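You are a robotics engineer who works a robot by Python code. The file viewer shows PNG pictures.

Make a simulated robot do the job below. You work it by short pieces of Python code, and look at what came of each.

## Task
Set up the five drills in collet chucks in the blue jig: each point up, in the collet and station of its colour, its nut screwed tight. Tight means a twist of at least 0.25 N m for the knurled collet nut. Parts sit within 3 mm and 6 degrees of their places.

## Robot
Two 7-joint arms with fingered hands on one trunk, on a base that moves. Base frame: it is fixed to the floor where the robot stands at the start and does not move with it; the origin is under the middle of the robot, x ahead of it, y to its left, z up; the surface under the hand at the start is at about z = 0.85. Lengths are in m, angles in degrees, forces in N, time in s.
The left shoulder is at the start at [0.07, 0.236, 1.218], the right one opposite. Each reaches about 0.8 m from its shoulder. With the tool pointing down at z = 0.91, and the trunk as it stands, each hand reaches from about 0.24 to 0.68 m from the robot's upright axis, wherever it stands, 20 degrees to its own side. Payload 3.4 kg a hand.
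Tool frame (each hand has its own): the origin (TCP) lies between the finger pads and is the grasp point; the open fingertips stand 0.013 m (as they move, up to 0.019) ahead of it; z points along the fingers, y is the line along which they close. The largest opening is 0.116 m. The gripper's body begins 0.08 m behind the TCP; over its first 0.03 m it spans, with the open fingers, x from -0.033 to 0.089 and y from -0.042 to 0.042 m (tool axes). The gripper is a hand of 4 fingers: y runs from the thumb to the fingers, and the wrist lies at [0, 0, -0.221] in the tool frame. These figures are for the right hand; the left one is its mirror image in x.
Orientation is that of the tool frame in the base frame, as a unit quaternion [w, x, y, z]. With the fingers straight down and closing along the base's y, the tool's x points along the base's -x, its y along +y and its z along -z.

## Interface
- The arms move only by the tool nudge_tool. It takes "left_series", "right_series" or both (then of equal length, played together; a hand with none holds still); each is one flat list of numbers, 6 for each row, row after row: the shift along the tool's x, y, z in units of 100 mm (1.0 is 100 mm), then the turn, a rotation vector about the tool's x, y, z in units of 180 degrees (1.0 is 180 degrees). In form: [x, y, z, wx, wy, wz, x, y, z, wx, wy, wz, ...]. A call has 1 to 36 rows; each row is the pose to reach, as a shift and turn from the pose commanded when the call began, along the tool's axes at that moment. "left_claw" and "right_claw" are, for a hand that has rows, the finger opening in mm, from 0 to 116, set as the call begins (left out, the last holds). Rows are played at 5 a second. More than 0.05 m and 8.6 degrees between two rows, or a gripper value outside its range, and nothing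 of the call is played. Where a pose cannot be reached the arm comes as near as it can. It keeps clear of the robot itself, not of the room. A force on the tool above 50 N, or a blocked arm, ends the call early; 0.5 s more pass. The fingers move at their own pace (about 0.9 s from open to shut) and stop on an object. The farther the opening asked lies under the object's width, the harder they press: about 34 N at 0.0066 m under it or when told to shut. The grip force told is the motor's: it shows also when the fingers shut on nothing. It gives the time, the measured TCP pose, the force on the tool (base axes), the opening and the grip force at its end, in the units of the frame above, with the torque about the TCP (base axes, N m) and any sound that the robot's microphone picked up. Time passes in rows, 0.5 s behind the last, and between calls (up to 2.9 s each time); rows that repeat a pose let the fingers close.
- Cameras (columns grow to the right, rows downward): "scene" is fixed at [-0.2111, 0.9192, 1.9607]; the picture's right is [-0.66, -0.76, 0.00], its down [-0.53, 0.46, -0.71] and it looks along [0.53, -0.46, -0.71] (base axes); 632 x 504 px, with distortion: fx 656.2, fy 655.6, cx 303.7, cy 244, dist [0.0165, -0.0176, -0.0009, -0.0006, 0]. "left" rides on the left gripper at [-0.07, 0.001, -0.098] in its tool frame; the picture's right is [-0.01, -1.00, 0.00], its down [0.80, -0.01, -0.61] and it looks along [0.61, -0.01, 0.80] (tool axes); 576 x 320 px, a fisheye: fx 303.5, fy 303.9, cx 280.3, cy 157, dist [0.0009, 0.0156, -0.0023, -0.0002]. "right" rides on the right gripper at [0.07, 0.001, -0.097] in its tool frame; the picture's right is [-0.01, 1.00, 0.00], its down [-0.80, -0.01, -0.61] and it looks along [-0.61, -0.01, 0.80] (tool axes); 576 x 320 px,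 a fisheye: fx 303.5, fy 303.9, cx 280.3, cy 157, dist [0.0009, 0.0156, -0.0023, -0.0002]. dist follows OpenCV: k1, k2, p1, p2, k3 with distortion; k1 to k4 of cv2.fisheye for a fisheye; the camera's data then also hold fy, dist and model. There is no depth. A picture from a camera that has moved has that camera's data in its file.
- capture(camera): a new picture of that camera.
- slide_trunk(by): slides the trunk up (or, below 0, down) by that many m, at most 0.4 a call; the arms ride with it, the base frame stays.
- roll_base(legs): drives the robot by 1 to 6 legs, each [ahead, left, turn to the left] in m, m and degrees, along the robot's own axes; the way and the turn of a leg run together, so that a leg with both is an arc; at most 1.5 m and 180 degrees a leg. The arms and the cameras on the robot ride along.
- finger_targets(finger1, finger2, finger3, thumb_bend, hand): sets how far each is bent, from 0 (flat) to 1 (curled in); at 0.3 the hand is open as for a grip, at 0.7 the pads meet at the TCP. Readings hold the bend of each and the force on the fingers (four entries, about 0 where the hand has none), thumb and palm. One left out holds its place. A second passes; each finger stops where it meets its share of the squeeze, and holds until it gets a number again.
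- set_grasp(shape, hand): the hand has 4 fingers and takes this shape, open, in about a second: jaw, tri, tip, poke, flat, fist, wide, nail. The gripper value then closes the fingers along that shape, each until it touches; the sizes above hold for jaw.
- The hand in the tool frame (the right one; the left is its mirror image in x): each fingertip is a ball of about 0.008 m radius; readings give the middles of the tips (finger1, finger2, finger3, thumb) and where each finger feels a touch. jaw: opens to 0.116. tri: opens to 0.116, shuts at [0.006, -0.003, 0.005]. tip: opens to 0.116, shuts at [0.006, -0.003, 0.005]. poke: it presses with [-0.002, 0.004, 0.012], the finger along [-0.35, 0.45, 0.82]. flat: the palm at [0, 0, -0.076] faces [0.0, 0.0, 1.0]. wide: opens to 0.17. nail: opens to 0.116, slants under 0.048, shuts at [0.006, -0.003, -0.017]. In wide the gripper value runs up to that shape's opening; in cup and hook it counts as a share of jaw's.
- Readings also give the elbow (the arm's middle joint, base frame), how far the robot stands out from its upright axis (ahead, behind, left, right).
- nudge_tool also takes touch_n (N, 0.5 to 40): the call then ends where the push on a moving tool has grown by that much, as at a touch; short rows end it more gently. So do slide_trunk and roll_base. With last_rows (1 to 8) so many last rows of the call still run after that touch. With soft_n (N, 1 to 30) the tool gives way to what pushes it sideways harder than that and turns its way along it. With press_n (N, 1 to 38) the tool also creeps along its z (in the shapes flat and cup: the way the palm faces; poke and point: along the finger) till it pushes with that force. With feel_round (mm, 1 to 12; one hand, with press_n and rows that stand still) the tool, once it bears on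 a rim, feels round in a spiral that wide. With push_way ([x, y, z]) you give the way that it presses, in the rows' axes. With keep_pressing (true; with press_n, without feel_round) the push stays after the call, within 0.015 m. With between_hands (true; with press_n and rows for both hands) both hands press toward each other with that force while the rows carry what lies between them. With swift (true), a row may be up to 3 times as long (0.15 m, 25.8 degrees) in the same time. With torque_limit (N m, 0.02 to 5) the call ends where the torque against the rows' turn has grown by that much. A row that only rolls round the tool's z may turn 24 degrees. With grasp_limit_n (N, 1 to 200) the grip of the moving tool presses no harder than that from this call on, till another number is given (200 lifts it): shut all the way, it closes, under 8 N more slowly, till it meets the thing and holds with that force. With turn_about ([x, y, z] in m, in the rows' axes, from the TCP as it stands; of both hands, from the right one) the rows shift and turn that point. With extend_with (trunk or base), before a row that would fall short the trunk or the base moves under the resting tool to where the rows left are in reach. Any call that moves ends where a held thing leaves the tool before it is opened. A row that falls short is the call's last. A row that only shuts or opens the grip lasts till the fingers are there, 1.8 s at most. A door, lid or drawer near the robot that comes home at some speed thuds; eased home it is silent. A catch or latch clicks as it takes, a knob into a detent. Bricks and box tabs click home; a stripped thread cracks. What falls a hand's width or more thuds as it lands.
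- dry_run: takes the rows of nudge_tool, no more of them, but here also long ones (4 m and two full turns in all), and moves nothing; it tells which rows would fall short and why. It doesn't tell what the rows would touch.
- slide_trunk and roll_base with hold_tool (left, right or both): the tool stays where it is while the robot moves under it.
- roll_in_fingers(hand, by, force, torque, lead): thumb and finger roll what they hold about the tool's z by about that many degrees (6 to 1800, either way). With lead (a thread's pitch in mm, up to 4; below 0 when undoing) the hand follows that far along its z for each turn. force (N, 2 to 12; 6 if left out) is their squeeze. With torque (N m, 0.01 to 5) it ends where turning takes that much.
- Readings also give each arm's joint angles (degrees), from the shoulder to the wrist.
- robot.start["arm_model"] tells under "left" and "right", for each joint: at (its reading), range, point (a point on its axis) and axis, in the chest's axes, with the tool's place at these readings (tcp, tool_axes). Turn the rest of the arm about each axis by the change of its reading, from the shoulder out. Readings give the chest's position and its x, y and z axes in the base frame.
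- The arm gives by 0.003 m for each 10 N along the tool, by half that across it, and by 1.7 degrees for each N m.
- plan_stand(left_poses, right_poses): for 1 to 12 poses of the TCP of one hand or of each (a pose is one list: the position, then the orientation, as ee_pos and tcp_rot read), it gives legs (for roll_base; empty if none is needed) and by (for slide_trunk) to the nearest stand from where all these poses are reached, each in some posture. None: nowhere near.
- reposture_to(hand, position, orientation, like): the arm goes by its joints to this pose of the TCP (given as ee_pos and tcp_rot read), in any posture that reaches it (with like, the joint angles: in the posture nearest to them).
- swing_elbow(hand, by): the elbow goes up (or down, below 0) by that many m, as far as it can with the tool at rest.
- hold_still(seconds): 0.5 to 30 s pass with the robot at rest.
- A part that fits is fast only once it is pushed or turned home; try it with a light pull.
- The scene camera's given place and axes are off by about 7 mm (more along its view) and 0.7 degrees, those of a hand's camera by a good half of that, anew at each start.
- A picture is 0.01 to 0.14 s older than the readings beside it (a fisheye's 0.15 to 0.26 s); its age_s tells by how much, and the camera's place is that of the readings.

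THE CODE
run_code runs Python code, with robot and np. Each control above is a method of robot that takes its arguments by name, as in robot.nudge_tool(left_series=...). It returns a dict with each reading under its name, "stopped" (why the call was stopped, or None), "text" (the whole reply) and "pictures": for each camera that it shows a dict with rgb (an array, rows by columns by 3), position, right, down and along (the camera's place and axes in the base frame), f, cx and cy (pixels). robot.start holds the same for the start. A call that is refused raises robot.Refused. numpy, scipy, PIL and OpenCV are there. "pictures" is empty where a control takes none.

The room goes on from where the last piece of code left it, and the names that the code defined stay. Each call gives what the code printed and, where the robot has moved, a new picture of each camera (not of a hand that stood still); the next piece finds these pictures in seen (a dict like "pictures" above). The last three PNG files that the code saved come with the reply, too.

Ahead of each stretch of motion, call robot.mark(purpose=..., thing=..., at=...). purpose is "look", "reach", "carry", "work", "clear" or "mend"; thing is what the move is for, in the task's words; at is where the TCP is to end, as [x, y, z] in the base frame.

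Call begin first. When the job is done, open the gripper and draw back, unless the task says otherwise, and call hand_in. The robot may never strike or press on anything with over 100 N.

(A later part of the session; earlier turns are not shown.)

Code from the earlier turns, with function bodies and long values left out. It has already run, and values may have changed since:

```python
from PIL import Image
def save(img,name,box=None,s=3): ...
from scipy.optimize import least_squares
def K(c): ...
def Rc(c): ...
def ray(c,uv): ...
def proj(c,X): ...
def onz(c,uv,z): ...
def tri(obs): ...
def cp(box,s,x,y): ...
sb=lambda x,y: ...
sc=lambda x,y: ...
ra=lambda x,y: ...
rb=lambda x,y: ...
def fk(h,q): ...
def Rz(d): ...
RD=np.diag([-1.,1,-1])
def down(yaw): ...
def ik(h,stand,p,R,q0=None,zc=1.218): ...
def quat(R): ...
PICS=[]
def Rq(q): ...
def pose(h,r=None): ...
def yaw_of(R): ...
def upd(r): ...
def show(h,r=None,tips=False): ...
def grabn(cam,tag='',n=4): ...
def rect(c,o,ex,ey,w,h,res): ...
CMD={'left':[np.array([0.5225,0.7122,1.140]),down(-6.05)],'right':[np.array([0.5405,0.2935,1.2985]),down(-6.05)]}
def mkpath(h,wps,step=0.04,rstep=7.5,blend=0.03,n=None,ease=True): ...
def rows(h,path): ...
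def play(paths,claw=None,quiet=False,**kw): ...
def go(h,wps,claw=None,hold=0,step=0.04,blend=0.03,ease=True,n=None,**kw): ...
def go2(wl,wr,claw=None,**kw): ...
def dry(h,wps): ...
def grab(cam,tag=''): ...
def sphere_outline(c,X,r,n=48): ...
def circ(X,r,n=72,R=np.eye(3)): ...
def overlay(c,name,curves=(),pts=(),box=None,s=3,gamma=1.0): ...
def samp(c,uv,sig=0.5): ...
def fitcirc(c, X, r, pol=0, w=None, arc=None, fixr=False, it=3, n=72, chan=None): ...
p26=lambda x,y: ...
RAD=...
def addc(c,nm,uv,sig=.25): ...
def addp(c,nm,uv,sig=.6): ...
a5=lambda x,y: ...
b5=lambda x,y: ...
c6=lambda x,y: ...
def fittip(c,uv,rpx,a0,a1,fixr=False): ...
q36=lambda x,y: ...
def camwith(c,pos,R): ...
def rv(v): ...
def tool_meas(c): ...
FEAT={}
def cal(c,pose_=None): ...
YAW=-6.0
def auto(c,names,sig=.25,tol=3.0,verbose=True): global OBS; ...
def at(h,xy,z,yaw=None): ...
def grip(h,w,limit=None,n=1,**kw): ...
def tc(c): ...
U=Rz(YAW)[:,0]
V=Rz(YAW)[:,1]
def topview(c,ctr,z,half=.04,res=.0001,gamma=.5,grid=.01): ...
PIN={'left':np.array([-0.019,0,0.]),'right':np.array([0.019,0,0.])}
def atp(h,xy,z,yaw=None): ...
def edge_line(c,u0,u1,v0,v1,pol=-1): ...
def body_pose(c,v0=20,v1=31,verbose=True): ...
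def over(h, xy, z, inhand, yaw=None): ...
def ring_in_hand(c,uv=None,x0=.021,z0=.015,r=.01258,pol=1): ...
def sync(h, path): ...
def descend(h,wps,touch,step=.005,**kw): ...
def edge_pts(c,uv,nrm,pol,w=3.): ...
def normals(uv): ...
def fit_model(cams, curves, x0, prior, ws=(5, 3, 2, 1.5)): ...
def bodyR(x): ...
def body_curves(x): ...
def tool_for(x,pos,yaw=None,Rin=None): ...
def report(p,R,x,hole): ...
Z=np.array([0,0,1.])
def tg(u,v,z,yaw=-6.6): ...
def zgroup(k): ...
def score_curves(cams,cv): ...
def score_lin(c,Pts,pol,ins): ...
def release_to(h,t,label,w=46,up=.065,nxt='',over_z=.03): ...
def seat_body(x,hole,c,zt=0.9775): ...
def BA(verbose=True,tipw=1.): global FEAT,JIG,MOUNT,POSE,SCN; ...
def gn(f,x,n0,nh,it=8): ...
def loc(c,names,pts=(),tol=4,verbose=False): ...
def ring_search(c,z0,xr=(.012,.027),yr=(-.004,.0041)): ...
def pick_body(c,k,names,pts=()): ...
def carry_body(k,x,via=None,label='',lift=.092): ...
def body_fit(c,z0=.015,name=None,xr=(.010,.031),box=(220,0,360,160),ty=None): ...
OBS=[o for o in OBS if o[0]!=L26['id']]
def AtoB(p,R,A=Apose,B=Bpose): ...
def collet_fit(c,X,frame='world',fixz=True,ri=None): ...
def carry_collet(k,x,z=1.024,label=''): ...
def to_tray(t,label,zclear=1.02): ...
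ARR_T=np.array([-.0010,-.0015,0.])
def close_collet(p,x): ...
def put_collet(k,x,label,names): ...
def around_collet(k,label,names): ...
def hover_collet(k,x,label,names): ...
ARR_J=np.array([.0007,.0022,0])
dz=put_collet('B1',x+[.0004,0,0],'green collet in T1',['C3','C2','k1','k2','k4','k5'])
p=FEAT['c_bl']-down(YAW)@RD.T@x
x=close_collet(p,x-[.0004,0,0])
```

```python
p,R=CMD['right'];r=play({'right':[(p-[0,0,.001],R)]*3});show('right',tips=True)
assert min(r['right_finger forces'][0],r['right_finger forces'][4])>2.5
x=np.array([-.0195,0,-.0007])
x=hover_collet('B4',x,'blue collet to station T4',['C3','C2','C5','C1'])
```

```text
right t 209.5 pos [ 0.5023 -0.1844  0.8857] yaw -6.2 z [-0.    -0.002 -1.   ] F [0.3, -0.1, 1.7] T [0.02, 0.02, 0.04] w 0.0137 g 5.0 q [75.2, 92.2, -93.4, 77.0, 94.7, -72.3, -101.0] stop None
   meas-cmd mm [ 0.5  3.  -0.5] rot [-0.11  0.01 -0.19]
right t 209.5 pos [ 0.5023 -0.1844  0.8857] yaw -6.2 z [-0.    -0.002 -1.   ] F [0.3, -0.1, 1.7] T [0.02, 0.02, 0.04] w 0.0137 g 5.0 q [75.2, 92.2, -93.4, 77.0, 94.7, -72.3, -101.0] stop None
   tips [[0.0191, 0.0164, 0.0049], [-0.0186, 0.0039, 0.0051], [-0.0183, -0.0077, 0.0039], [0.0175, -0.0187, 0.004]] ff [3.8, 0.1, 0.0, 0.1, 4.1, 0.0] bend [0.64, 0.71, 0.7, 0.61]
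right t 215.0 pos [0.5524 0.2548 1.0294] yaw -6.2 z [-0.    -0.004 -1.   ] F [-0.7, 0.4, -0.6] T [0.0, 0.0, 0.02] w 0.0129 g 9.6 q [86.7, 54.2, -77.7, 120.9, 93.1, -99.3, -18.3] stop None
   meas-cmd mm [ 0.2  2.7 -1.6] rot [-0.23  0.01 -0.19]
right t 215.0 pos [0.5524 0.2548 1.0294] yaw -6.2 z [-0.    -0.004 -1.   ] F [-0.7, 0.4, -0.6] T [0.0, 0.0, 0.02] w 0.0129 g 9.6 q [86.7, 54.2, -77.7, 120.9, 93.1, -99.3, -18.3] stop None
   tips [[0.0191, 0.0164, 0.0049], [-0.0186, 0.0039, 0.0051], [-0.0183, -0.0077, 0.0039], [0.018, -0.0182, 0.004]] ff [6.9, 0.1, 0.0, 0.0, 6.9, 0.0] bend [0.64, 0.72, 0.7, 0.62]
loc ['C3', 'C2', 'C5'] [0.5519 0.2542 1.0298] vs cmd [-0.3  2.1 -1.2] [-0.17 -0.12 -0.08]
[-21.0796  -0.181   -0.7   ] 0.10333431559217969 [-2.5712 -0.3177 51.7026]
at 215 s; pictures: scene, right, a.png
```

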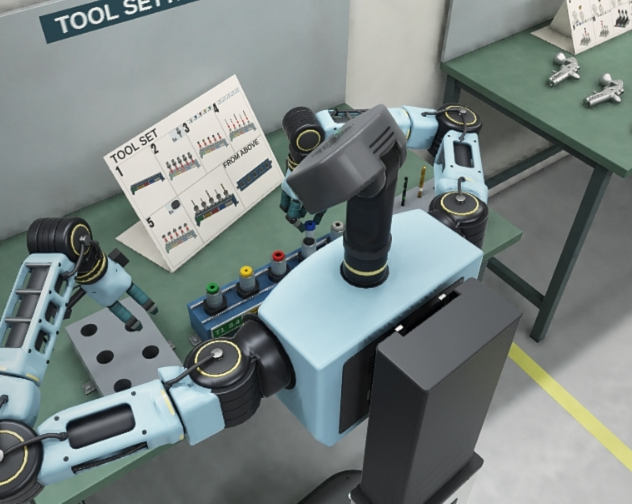

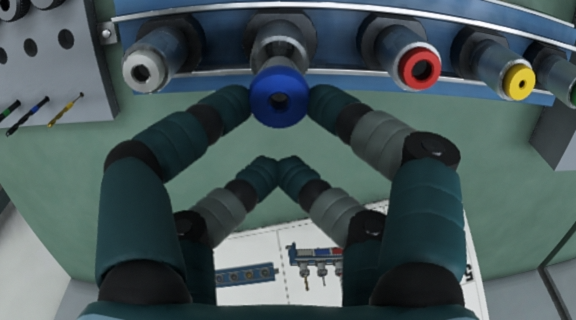

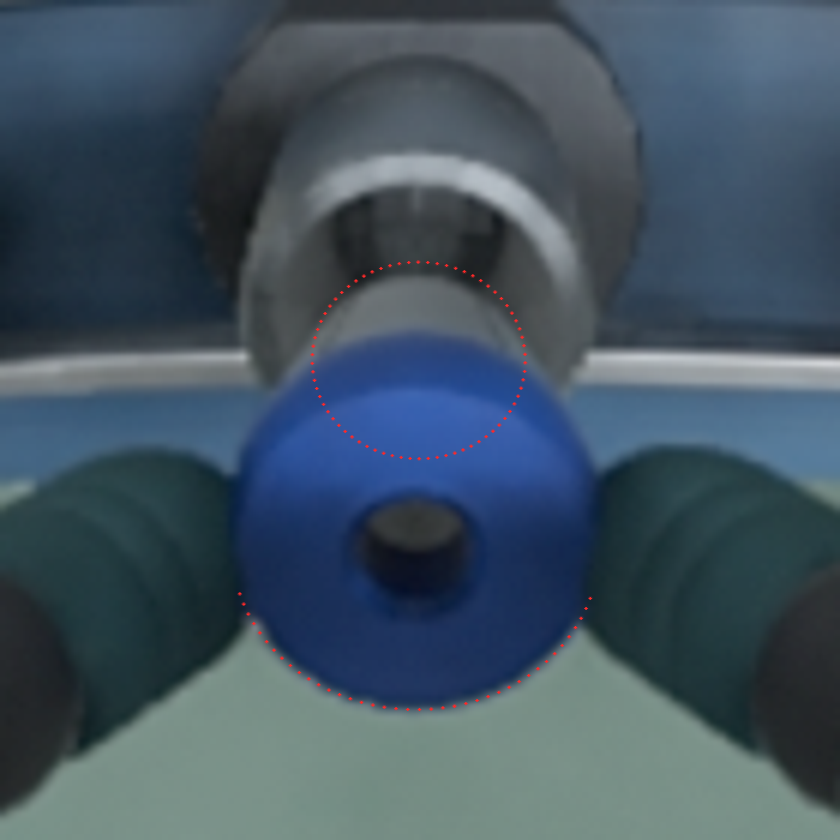

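```python
dz=put_collet('B4',x+[.0004,0,0],'blue collet in T4',['C3','C2','C5'])
L34=grabn('left','watch',4)
# empty collet holes of the tray as landmarks
_zg2=zgroup
def zgroup(k): return 'tray' if k[0]=='t' and k[1]=='_' else _zg2(k)
for k in('red','yel','wh','gr','bl'): FEAT['t_'+k]=np.r_[FEAT['c_'+k][:2],FEAT['trayA'][2]]
RAD['t']=(.0105,1)
for c in PICS:
    if c['tag']=='around c_gr': print(auto(c,['t_wh','t_yel','t_red']).keys())
    if c['tag']=='around c_wh': print(auto(c,['t_yel','t_red']).keys())
    if c['tag']=='around c_yel': print(auto(c,['t_red']).keys())
    if c['tag']=='around c_bl': print(auto(c,['t_gr','t_wh','t_yel'],tol=6).keys());cbl=c
    if c['tag'] in('over B5','over B4'): print(auto(c,['t_wh','t_yel','t_red']).keys())
BA()
for k in sorted(FEAT):
    if k[0] in 'BCdt': print(k,FEAT[k])
```

```text
right t 217.7 pos [0.5553 0.2546 0.9871] yaw -6.2 z [-0.    -0.004 -1.   ] F [0.1, 1.4, 0.3] T [-0.02, 0.0, -0.03] w 0.013 g 8.4 q [84.0, 54.6, -82.6, 120.8, 88.1, -94.0, -19.1] stop stopped in row 4 (right hand): the force on the tool changed by as much as was asked; the commanded pose now lies on the row's line, as far along as the tool got
   meas-cmd mm [1.7 0.2 3.1] rot [-0.23  0.01 -0.19]
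loc ['C2', 'C5'] [0.5542 0.2541 0.9861] vs cmd [ 0.6 -0.3 -1. ] [-0.32 -0.11 -0.12]
collet top over rim 0.007
skip t_red (0.1049829984667637, 72, np.float64(0.011200846762886693))
dict_keys([])
skip t_yel (0.12290194446487966, 69, np.float64(0.011289088651817044))
skip t_red (0.07922583108355591, 72, np.float64(0.011282983757767002))
dict_keys([])
   t_wh d mm [0.  2.8] r 10.94 mad 0.05 n 72
   t_yel d mm [0.1 2.4] r 11.01 mad 0.04 n 72
   t_red d mm [0.2 2.1] r 11.00 mad 0.07 n 72
dict_keys(['t_wh', 't_yel', 't_red'])
skip t_wh (0.13283321351441482, 65, np.float64(0.01123038726453004))
skip t_yel (0.10099444413829822, 72, np.float64(0.01119730674913149))
   t_red d mm [0.3 0. ] r 11.13 mad 0.12 n 72
dict_keys(['t_red'])
skip t_gr (0.11232322430021777, 72, np.float64(0.011288381816386157))
skip t_wh (0.07867880532576668, 72, np.float64(0.011246152758556383))
   t_yel d mm [1.6 3.7] r 11.18 mad 0.13 n 72
dict_keys(['t_yel'])
   t_wh d mm [-0.5 -0.4] r 10.98 mad 0.05 n 39
   t_yel d mm [-0.3 -0.3] r 11.00 mad 0.06 n 72
   t_red d mm [-0.3 -0.3] r 11.02 mad 0.05 n 72
dict_keys(['t_wh', 't_yel', 't_red'])
cost 96.46589063675978 1080 tip [0.008  0.0002]
left [ 1.2282  3.6581 -4.251 ] [ 0.3284  0.6155 -0.2572] sd [0.4 0.3 1.1]
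right [ 3.6721 -0.1474 -6.1042] [ 0.1579 -0.0496 -0.3697] sd [0.4 0.3 1.1]
scene [ 0.4948  0.1359 -4.84  ] [-0.0887 -0.208  -0.21  ] sd [4.1 3.  3.8]
[(0, 'trayA', array([-0.9, -0.5])), (0, 'b1', array([-0.1,  1. ])), (1, 'sJr', array([-0.1,  1. ])), (4, 'h4', array([-0. ,  0.8])), (35, 'blkB', array([-0.9,  0. ])), (51, 'sJr', array([-0.1, -1. ])), (52, 'sTl', array([0.2, 1.2]))]
B1 [0.5571 0.4896 0.9779]
B2 [0.5495 0.412  0.9779]
B3 [0.5411 0.3348 0.9779]
B4 [0.5338 0.2564 0.9779]
B5 [0.5258 0.1791 0.9779]
C1 [0.5569 0.4895 0.9829]
C2 [0.5492 0.4118 0.9847]
C3 [0.5407 0.3348 0.9847]
C4 [0.5335 0.2563 0.9829]
C5 [0.5256 0.1795 0.9847]
dbb [ 0.5645 -0.0237  0.8691]
dbt [ 0.5649 -0.0241  0.9457]
dgb [ 0.559  -0.0793  0.8691]
dgt [ 0.5597 -0.0789  0.9579]
drb [ 0.5481 -0.1912  0.8691]
drt [ 0.5467 -0.1889  0.9729]
dwb [ 0.5533 -0.1352  0.8691]
dwt [ 0.5537 -0.1351  0.9645]
dyb [0.5708 0.0317 0.8691]
dyt [0.5713 0.0318 0.9331]
t_bl [ 0.4833 -0.1855  0.868 ]
t_gr [ 0.4889 -0.1297  0.868 ]
t_red [0.506  0.0382 0.8691]
t_wh [ 0.4945 -0.0727  0.8691]
t_yel [ 0.5002 -0.0173  0.8691]
trayA [0.6078 0.0614 0.8691]
trayB [0.4203 0.0802 0.8691]
trayC [ 0.3917 -0.2067  0.8691]
at 219 s; pictures: scene, right, b.png
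```

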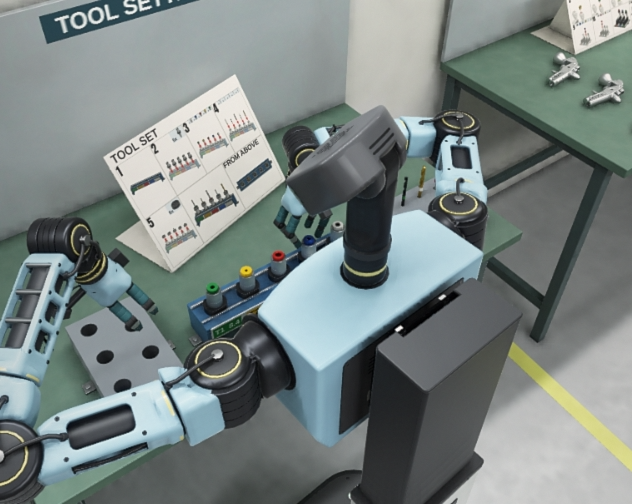

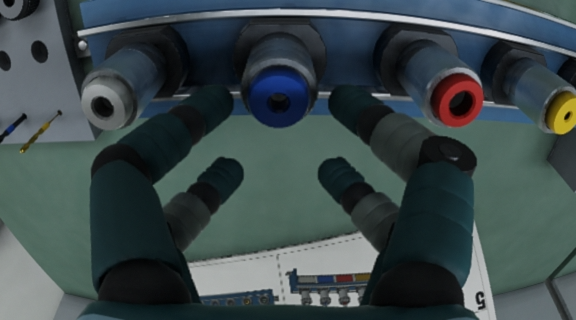

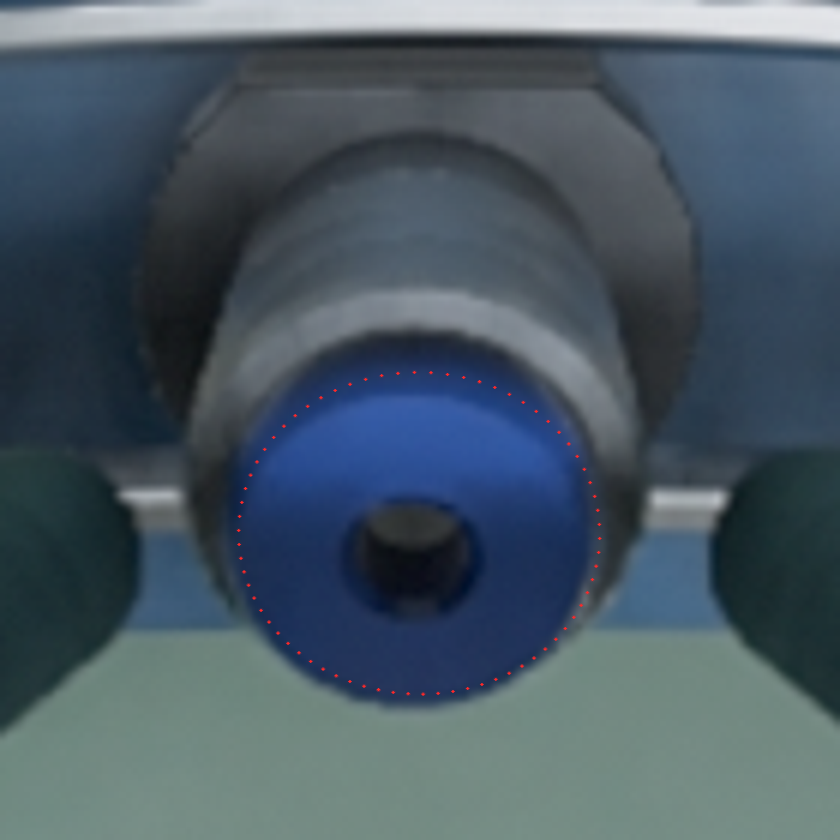

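```python
R17=grabn('right','released B4 again',4);L34=grabn('left','watch',4)
RAD['t']=(.0111,1)
p,R=loc(R17,['C2','C3','C5'],verbose=True);cc=cal(R17)
cv=[proj(cc,circ(np.r_[FEAT['B%d'%i][:2],.9847],.0114,40)) for i in(2,3,4,5)]+[proj(cc,circ(FEAT['B%d'%i],.0152,40)) for i in(2,3,4,5)]
overlay(R17,'a.png',cv,box=(70,20,330,140),s=5.5,gamma=.6);overlay(R17,'b.png',cv,box=(225,20,576,145),s=4.2,gamma=.6);
save(L34['rgb'][::-1,::-1].copy(),'c.png',(245,60,335,200),8)
```

```text
C2 d mm [-0.2 -0.6] r 2.53 mad 0.19 n 72
   C3 d mm [0.2 0.2] r 7.15 mad 0.14 n 68
   C5 d mm [-0. -0.] r 5.12 mad 0.09 n 66
loc ['C2', 'C3', 'C5'] [0.5543 0.2541 0.9874] vs cmd [0.1 0.  1.3] [-0.28 -0.11 -0.07]
at 219 s; pictures: a.png, b.png, c.png
```

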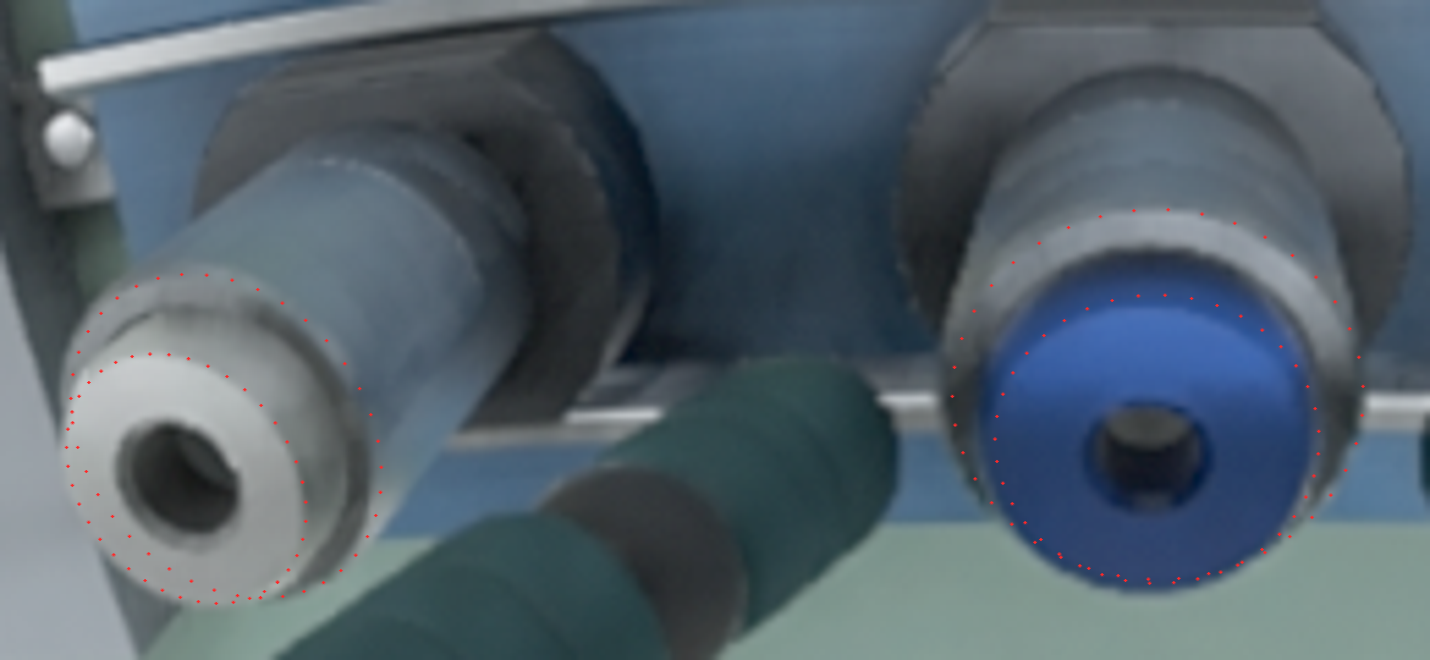

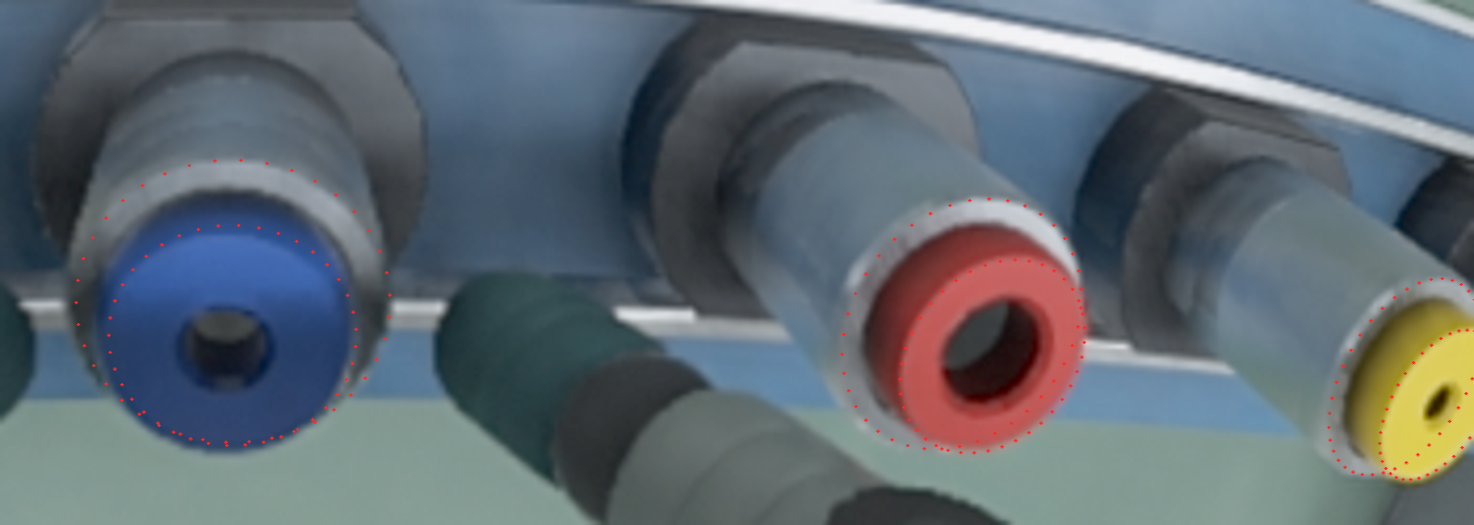

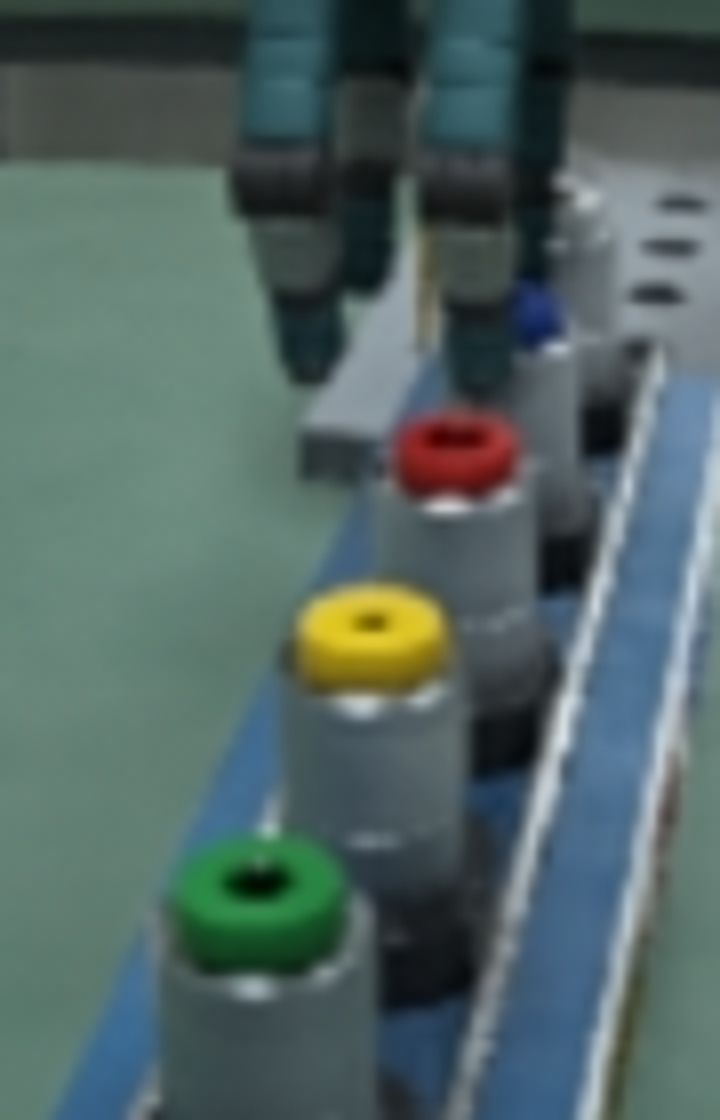

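```python
CMD['right'][0]=p.copy()
DR={'red':dict(k='r',r=.006,st=3),'white':dict(k='w',r=.005,st=5),'green':dict(k='g',r=.0042,st=1),'blue':dict(k='b',r=.0034,st=4),'yellow':dict(k='y',r=.0025,st=2)}
PIN['right']=np.array([0.0187,0,0.])
def to_drill(col,zclear,front=False):
    d=DR[col];tip=FEAT['d%st'%d['k']];t=atp('right',tip,tip[2]-.013);t=(t[0]-ARR_T-[0,0,.001],t[1])
    p,R=CMD['right'];robot.mark(purpose='reach',thing=col+' drill',at=list(t[0]))
    w=[(np.r_[p[:2],zclear+.008],R,.016),(np.r_[(p-V*((p-FEAT['h5'])@V+.08))[:2],zclear+.004],t[1],.05),(np.r_[t[0][:2],max(t[0][2]+.06,1.0)],t[1],.035),t]
    r=go('right',w,step=.045,hold=2,claw=round(2000*d['r']+14));assert not r['stopped']
    c=grabn('right','around '+col,3);return c
R18=to_drill('red',1.02);save(R18['rgb'],'a.png',None,2.6)
p,R=loc(R18,['t_bl','t_gr','t_wh','t_yel'],verbose=True)
overlay(R18,'b.png',[proj(cal(R18),np.array([FEAT['drb'],FEAT['drt']]))],box=(230,20,330,170),s=7,gamma=.7);
```

```text
right t 223.5 pos [ 0.5652 -0.1881  0.9592] yaw -6.2 z [ 0.002 -0.002 -1.   ] F [-1.1, 0.1, -0.1] T [-0.01, 0.01, -0.02] w 0.0259 g 0.2 q [75.3, 81.0, -77.3, 63.7, 88.6, -87.2, -102.5] stop None
   meas-cmd mm [-1.1  1.3  0.3] rot [-0.12 -0.11 -0.19]
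loc [] [ 0.5664 -0.1892  0.9595] vs cmd [0.  0.1 0.6] [-0.25 -0.21 -0.06]
at 224 s; pictures: scene, right, a.png, b.png
```

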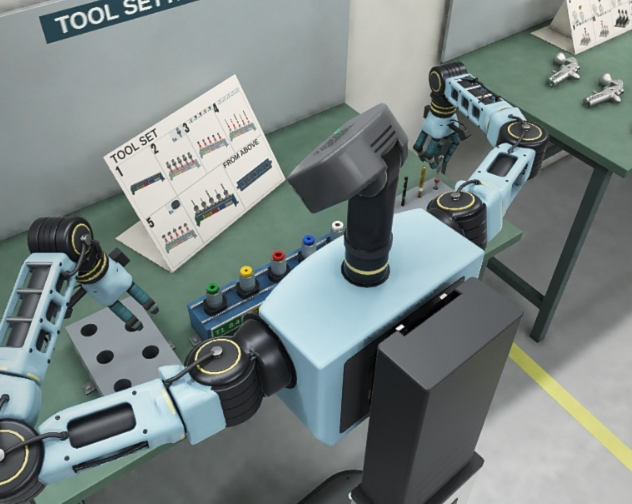

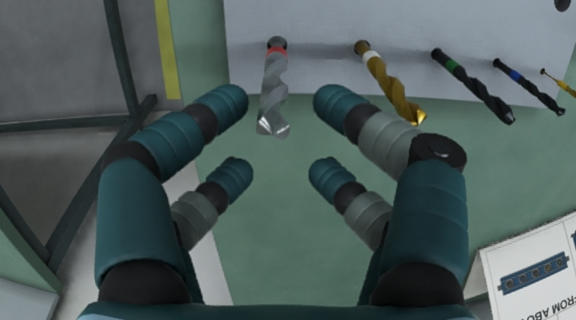

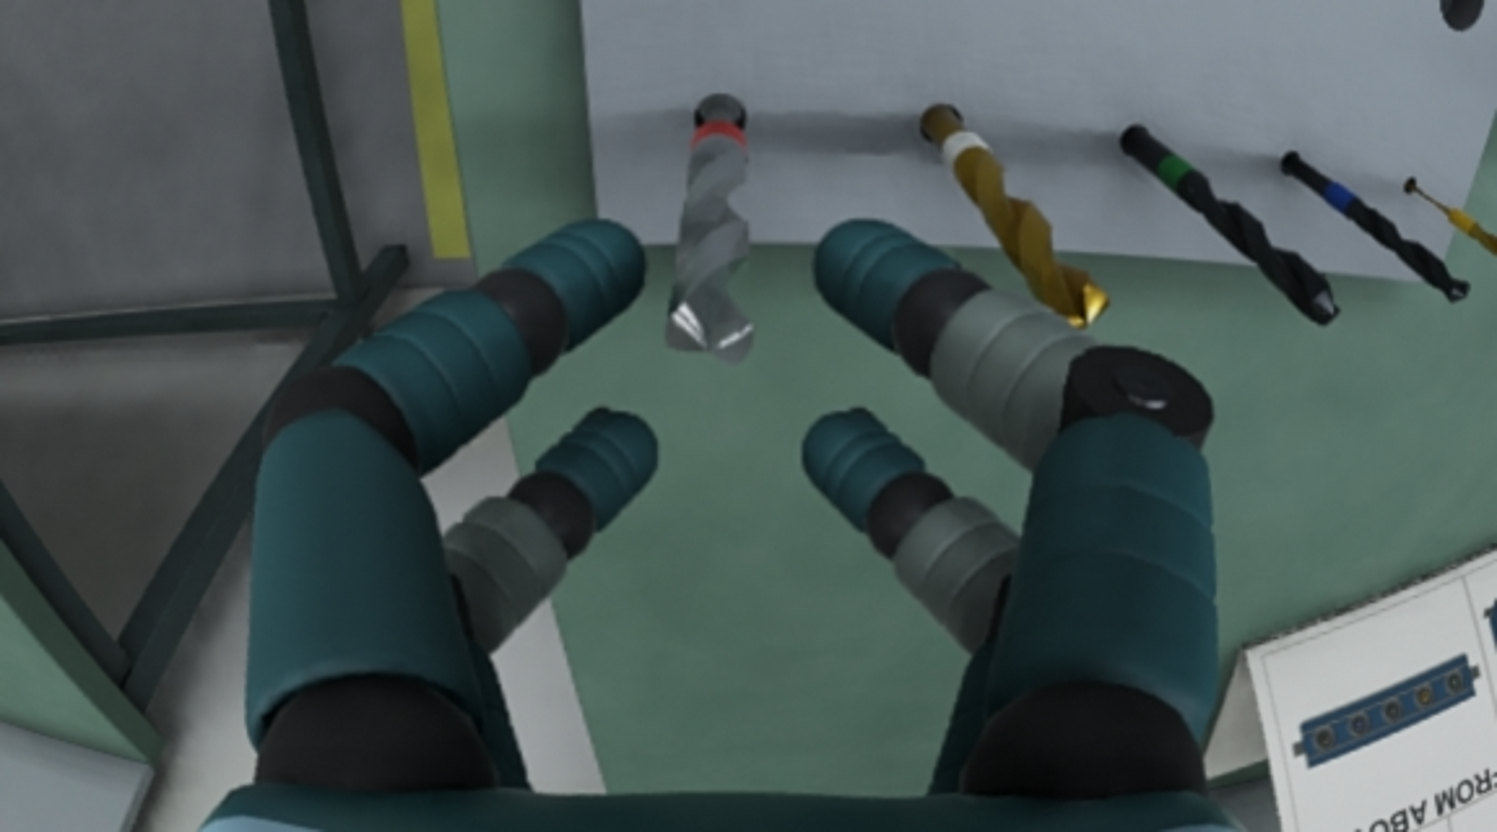

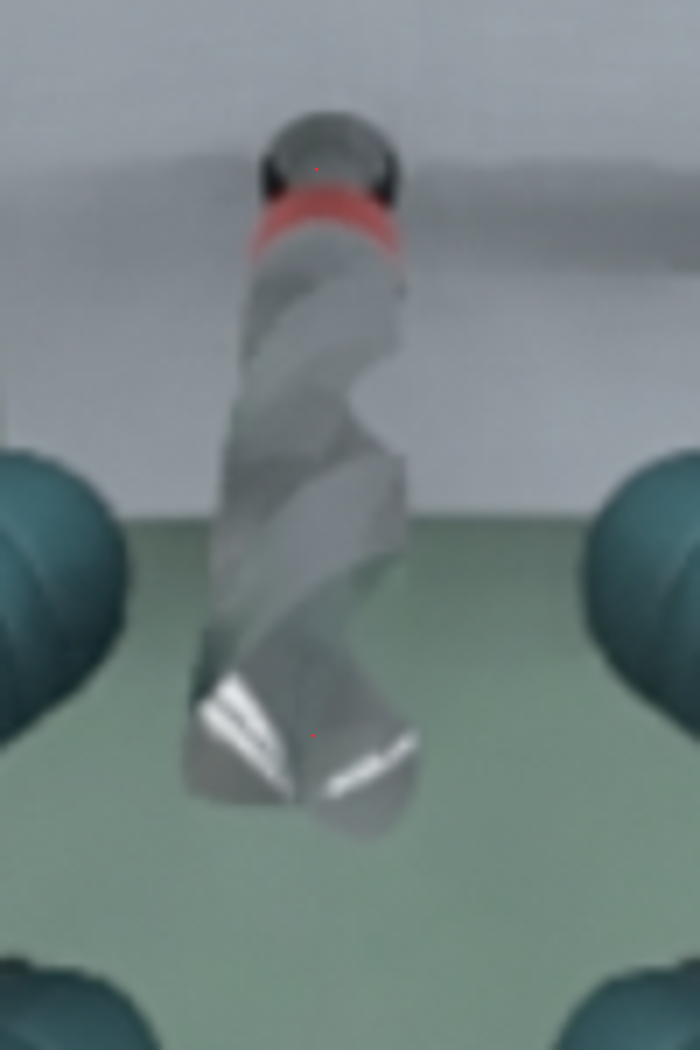

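```python
TAG={c['tag']:c for c in PICS if c['cam']=='right'}
def basehole(c,col,rh=None,add=True,w=3.):
    d=DR[col];k='d%sb'%d['k'];cc=cal(c);X=FEAT[k];uv=proj(cc,X)
    if not(8<uv[0]<568 and 8<uv[1]<312): return None
    v=cc['position']-X;az=np.degrees(np.arctan2(v[1],v[0]));px=np.linalg.norm(v)/303
    o=fitcirc(cc,X,rh or d['r']+.0007,1,w=min(w*px,.003),arc=(az-100,az+100),n=50,fixr=rh is not None,it=4)
    if o and add and o['mad']<.25:
        global OBS
        OBS=[q for q in OBS if not(q[0]==c['id'] and q[1]==k)];OBS.append((c['id'],k,o['uv'],.35))
    return o
for tag,cols in(('wait',list(DR)),('B',list(DR)),('pre c_red',['red','white','yellow']),('around c_red',['yellow','white']),('around c_yel',['red','blue']),('around c_wh',['green']),('around c_gr',['white','yellow']),('around c_bl',['red','blue']),('around red',list(DR))):
    for col in cols:
        o=basehole(TAG[tag],col,add=False)
        if o: print(tag,col,((o['X']-FEAT['d%sb'%DR[col]['k']])*1000).round(1)[:2],'r %.2f mad %.2f'%(o['r']*1000,o['mad']))
```

```text
wait red [0.1 0.2] r 6.19 mad 0.06
wait white [ 1.2 -0.4] r 5.82 mad 0.11
wait green [ 0.6 -0.6] r 4.31 mad 0.07
wait blue [ 1.3 -0.6] r 4.23 mad 0.09
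wait yellow [ 0.1 -0.1] r 2.75 mad 0.10
B red [0. 1.] r 6.16 mad 0.07
B white [ 0.6 -0.2] r 5.54 mad 0.06
B green [ 0.2 -0.2] r 4.08 mad 0.03
B blue [ 0.7 -0.3] r 3.62 mad 0.04
B yellow [-0.3 -0.2] r 2.50 mad 0.06
pre c_red red [-0.4  1.3] r 6.23 mad 0.09
pre c_red white [0.4 0.3] r 5.59 mad 0.12
pre c_red yellow [0.1 0.1] r 2.86 mad 0.10
around c_red yellow [-0.1 -0.2] r 2.93 mad 0.05
around c_red white [ 0.4 -0. ] r 5.55 mad 0.10
around c_yel red [-0.3  1. ] r 6.32 mad 0.07
around c_yel blue [ 0.4 -0.2] r 3.81 mad 0.09
around c_wh green [ 1.  -0.2] r 4.86 mad 0.09
around c_gr white [ 0.8 -0.2] r 5.49 mad 0.15
around c_gr yellow [-0.1  0.1] r 2.77 mad 0.09
around c_bl red [-0.6  1.8] r 6.37 mad 0.10
around c_bl blue [-0.2  0.2] r 3.71 mad 0.10
around red red [1.  1.1] r 6.45 mad 0.06
around red white [1.7 1. ] r 5.65 mad 0.07
around red green [1.5 0.9] r 4.66 mad 0.04
around red blue [1.7 1.2] r 3.89 mad 0.06
around red yellow [0.9 1.1] r 2.77 mad 0.07
at 224 s; pictures: none, as the robot has not moved
```

```python
RH={'red':.0064,'white':.0055,'green':.0046,'blue':.0038,'yellow':.00285}
OBS=[o for o in OBS if not(o[1][0]=='d' and o[1][2]=='t')]
OBS=[(o[0],o[1],o[2],1.2) if (o[1][0]=='d' and o[1][2]=='b') else o for o in OBS]
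for tag,cols in(('wait',list(DR)),('B',list(DR)),('pre c_red',['red','white','yellow']),('around c_red',['yellow','white']),('around c_yel',['red','blue']),('around c_wh',['green']),('around c_gr',['white','yellow']),('around c_bl',['red','blue']),('around red',list(DR))):
    for col in cols: basehole(TAG[tag],col,RH[col])
for tag,l in(('around c_gr',['t_wh','t_yel','t_red']),('around c_wh',['t_yel','t_red']),('around c_yel',['t_red']),('around c_bl',['t_gr','t_wh','t_yel'])): auto(TAG[tag],l,verbose=False)
BA();print(POSE[R18['id']][0],(POSE[R18['id']][0]-R18['cp'])*1000)
VIEWS={'red':['wait','B','around red','A'],'white':['wait','B','around red','pre c_red'],'green':['wait','B','around red','pre c_red'],'blue':['wait','around red','around c_gr','around c_bl'],'yellow':['B','pre c_red','around c_wh','around c_gr']}
BOX={};rowsI=[]
for col in DR:
    ims=[]
    for tag in VIEWS[col]:
        c=TAG[tag];X=FEAT['d%st'%DR[col]['k']];uv=proj(cal(c),X);b=(int(uv[0])-17,int(uv[1])-13,int(uv[0])+18,int(uv[1])+15);BOX[col,tag]=b
        ims.append(overlay(c,None,pts=[uv],box=b,s=10,gamma=.7))
    rowsI.append(np.hstack(ims))
Image.fromarray(np.vstack(rowsI[:3])).save('a.png');Image.fromarray(np.vstack(rowsI[3:])).save('b.png')
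```

```text
cost 105.50412489278385 1124 tip [0.008  0.0002]
left [ 1.2208  3.6941 -4.2188] [ 0.3344  0.6271 -0.2669] sd [0.4 0.3 1.1]
right [ 3.6484 -0.2133 -6.0811] [ 0.147  -0.0555 -0.3867] sd [0.4 0.3 1.1]
scene [-0.0924 -0.5478 -4.7087] [-0.0696 -0.2211 -0.1799] sd [4.2 3.  3.9]
[(0, 'trayA', array([-0.8, -0.5])), (0, 'b1', array([-0.,  1.])), (1, 'sJr', array([-0.1,  1. ])), (35, 'blkB', array([-0.9, -0. ])), (51, 'sJr', array([ 0. , -0.9])), (52, 'sTl', array([-0. ,  1.2]))]
[ 0.5657 -0.1897  0.9589] [-0.6636 -0.3715 -0.0329]
at 224 s; pictures: a.png, b.png
```

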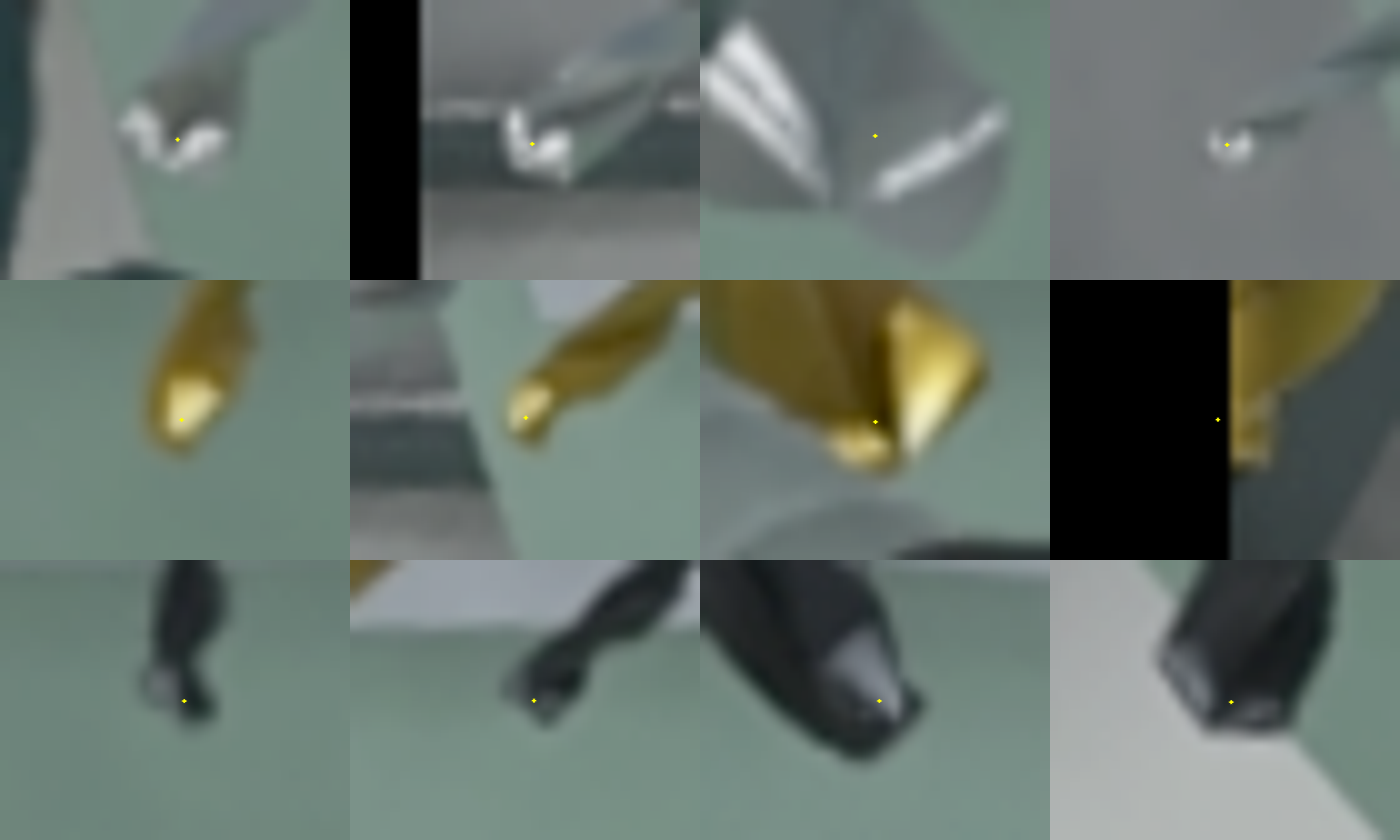

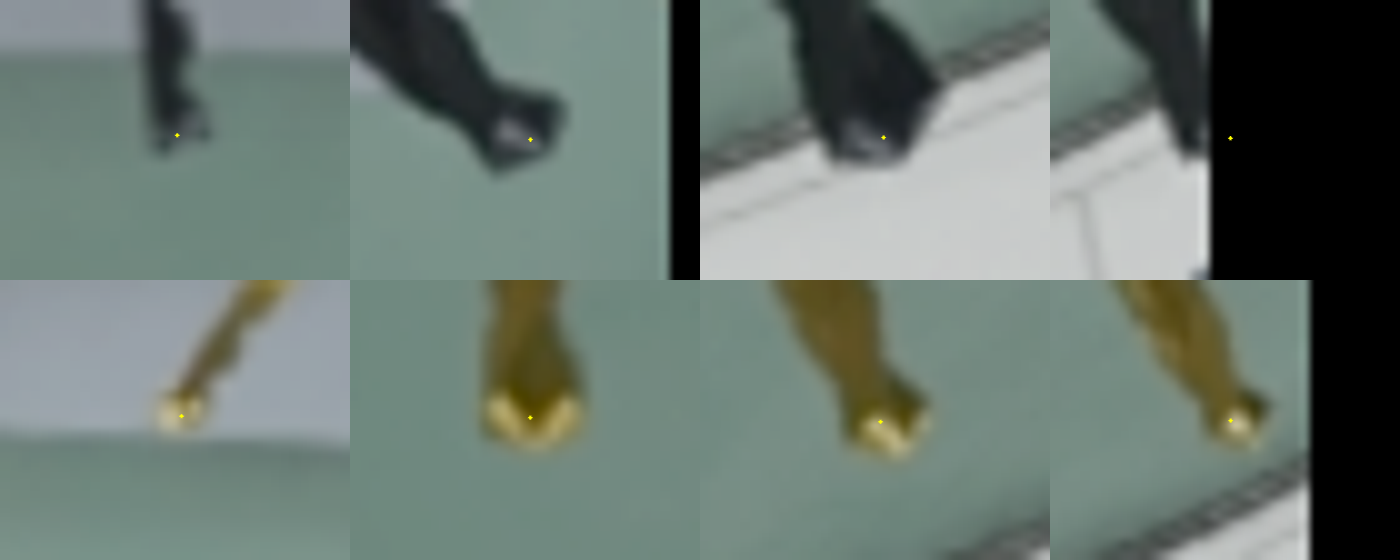

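```python
picks={'red':[(166,166),(522,164),(848,208),(1224,156)],'white':[(178,432),(520,430),(903,466),None],'green':[(174,705),(526,708),(902,722),(1222,728)],'blue':[(180,142),(532,148),(888,158),None],'yellow':[(178,422),(533,442),(902,452),(1246,440)]}
APEX={}
for col,l in picks.items():
    ob=[]
    for j,(tag,q) in enumerate(zip(VIEWS[col],l)):
        if q: ob.append((cal(TAG[tag]),cp(BOX[col,tag],10,q[0]-350*j,q[1]%280)))
    X=least_squares(lambda X:np.concatenate([proj(c,X)-uv for c,uv in ob]),FEAT['d%st'%DR[col]['k']]).x;APEX[col]=X
    b=FEAT['d%sb'%DR[col]['k']];print(col,X,((X-b)@np.c_[U,V,Z]*1000).round(1),[np.round(proj(c,X)-uv,1) for c,uv in ob])
p,R=POSE[R18['id']]
def axis_at(col,z):
    b=FEAT['d%sb'%DR[col]['k']];a=APEX[col];return b+(a-b)*(z-b[2])/(a[2]-b[2])
print('in hand',RD@R.T@(axis_at('red',p[2]-.004)-p)*1000)
```

```text
red [ 0.5484 -0.19    0.9748] [  0.3   0.5 105.5] [array([ 0.2, -0.3]), array([ 0.1, -0.1]), array([-0. ,  0.1]), array([-0.3,  0.1])]
white [ 0.5543 -0.1347  0.9669] [ 0.3  0.4 97.7] [array([0.3, 0.4]), array([-0.2,  0.1]), array([-0.1, -0.2])]
green [ 0.5597 -0.0788  0.9596] [ 0.1  0.7 90.4] [array([0.9, 0.5]), array([ 0. , -0.1]), array([-0.3, -0.2]), array([-0.3,  0.1])]
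blue [ 0.5652 -0.0242  0.9465] [ 0.1 -0.4 77.3] [array([-0.3, -0.1]), array([0.5, 0.3]), array([-0.2, -0.3])]
yellow [0.571 0.032 0.935] [ 0.2  0.3 65.7] [array([-0. , -0.1]), array([0.1, 0.3]), array([-0.3, -0.4]), array([0.3, 0.1])]
in hand [-17.2016  -2.1616  -3.9395]
at 224 s; pictures: none, as the robot has not moved
```

```python
for col in DR: FEAT['d%st'%DR[col]['k']]=APEX[col].copy()
def close_drill(col,p,R,limit=7,depth=.018,n=11):
    zt=APEX[col][2]-depth+.004
    x=RD@R.T@(axis_at(col,zt-.004)-p);d=Rz(YAW)@np.r_[x[0]+.0187,x[1],0]+[0,0,zt-p[2]];print('trim',d*1000);assert np.linalg.norm(d)<.006
    CMD['right'][0]=p.copy();Rr=CMD['right'][1]
    r=play({'right':[(p+d,Rr)]*n},{'right':0},grasp_limit_n=limit,quiet=True);show('right',tips=True);print(r.get('right_touch'))
    return grabn('right','grip '+col,3)
R19=close_drill('red',p,R)
overlay(R19,'b.png',box=(230,20,330,170),s=7,gamma=.7);
```

```text
trim [ 1.2769 -2.306   1.9062]
right t 225.8 pos [ 0.5663 -0.1897  0.9611] yaw -6.2 z [ 0.002 -0.002 -1.   ] F [0.0, 0.6, 0.5] T [0.04, -0.02, -0.05] w 0.0045 g 7.0 q [75.6, 80.5, -77.1, 62.7, 88.4, -87.6, -103.1] stop None
   tips [[0.0185, 0.0137, 0.0038], [-0.0191, 0.0056, 0.0037], [-0.0193, -0.0053, 0.0052], [0.018, -0.0106, 0.004]] ff [5.5, 0.0, 0.0, 0.0, 5.6, 0.1] bend [0.66, 0.71, 0.71, 0.68]
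[[0.0175, 0.0076, 0.0033], None, None, [0.017, -0.004, 0.0033]]
at 226 s; pictures: scene, right, b.png
```

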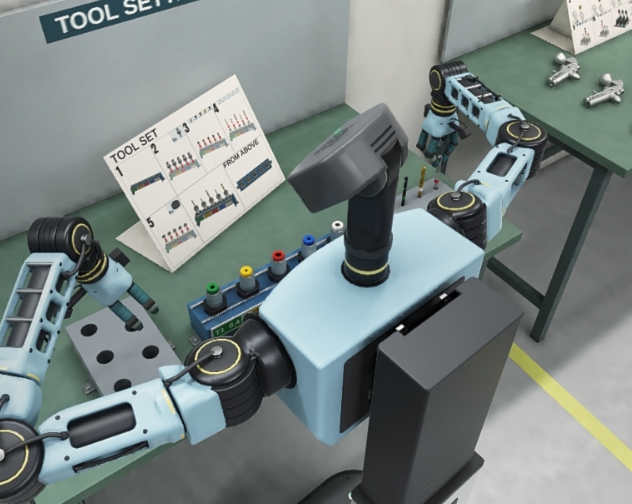

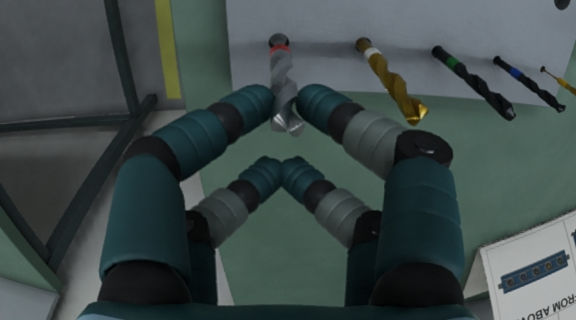

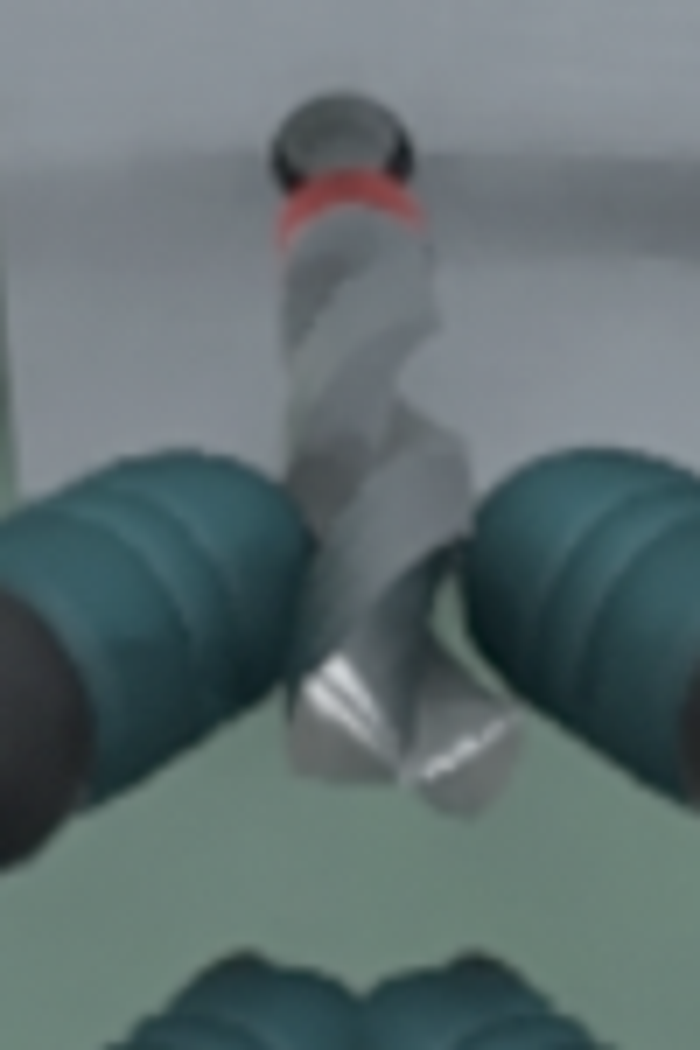

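```python
p,R=CMD['right'];print('apex in hand',onz(tc(R19),cp((230,20),7,405,783),APEX['red'][2]-p[2])*1000)
def carry_drill(col,xin,dU=0.):
    p,R=CMD['right'];k='C%d'%DR[col]['st'];low=p[2]-0.852;DR[col]['zpick']=p[2]
    t=over('right',FEAT[k],0.9847+.010+low,xin);t=(t[0]-ARR_J,t[1])
    robot.mark(purpose='carry',thing='%s drill to station T%d'%(col,DR[col]['st']),at=list(t[0]))
    pre=[(p+[0,0,dz],R) for dz in(.002,.008,.018)]
    zc=max(t[0][2]+.008,1.10)
    CMD['right']=[p+[0,0,.018],R]
    w=[(np.r_[p[:2],zc-.04],R,.035),(np.r_[(p-.03*U+.06*V)[:2],zc],R,.04)]
    if dU: w+=[(np.r_[(t[0]-V*((t[0]-FEAT['h5'])@V+.05)+dU*U)[:2],zc],R,.04),(np.r_[(t[0]+dU*U-.02*V)[:2],zc],R,.02)]
    if zc-t[0][2]>.015: w+=[(np.r_[t[0][:2],zc],R,.012)]
    path=mkpath('right',w+[t],step=.036);CMD['right']=[p,R];path=pre+path+[path[-1]]*2
    d=robot.dry_run(right_series=rows('right',path))['text'];assert d.startswith('every row'),d
    r=play({'right':path});show('right',tips=True);print(r.get('right_touch'));assert not r['stopped']
    return grabn('right','over '+k,4),grabn('left','watch '+k,4)
R20,L35=carry_drill('red',(-.0187,0))
save(R20['rgb'],'a.png',None,2.6);overlay(R20,'b.png',box=(240,0,330,150),s=8,gamma=.7);save(L35['rgb'][::-1,::-1].copy(),'c.png',(265,25,335,150),9)
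```

```text
apex in hand [-17.0267   2.6955  14.    ]
right t 232.2 pos [0.5619 0.3335 1.1036] yaw -6.2 z [-0.    -0.004 -1.   ] F [0.5, 0.5, -0.5] T [0.01, 0.0, 0.01] w 0.0018 g 3.4 q [100.1, 36.7, -79.5, 109.5, 103.2, -102.8, -10.1] stop None
   meas-cmd mm [3.3 2.7 0.1] rot [-0.23  0.01 -0.19]
right t 232.2 pos [0.5619 0.3335 1.1036] yaw -6.2 z [-0.    -0.004 -1.   ] F [0.5, 0.5, -0.5] T [0.01, 0.0, 0.01] w 0.0018 g 3.4 q [100.1, 36.7, -79.5, 109.5, 103.2, -102.8, -10.1] stop None
   tips [[0.0188, 0.0126, 0.0042], [-0.0186, 0.0061, 0.0049], [-0.0185, -0.0059, 0.0048], [0.0184, -0.0113, 0.0043]] ff [2.4, 0.0, 0.0, 0.0, 2.7, 0.0] bend [0.66, 0.71, 0.71, 0.69]
[[0.0166, 0.0073, 0.0048], None, None, [0.0171, -0.0051, 0.0045]]
at 232 s; pictures: scene, right, a.png, b.png, c.png
```

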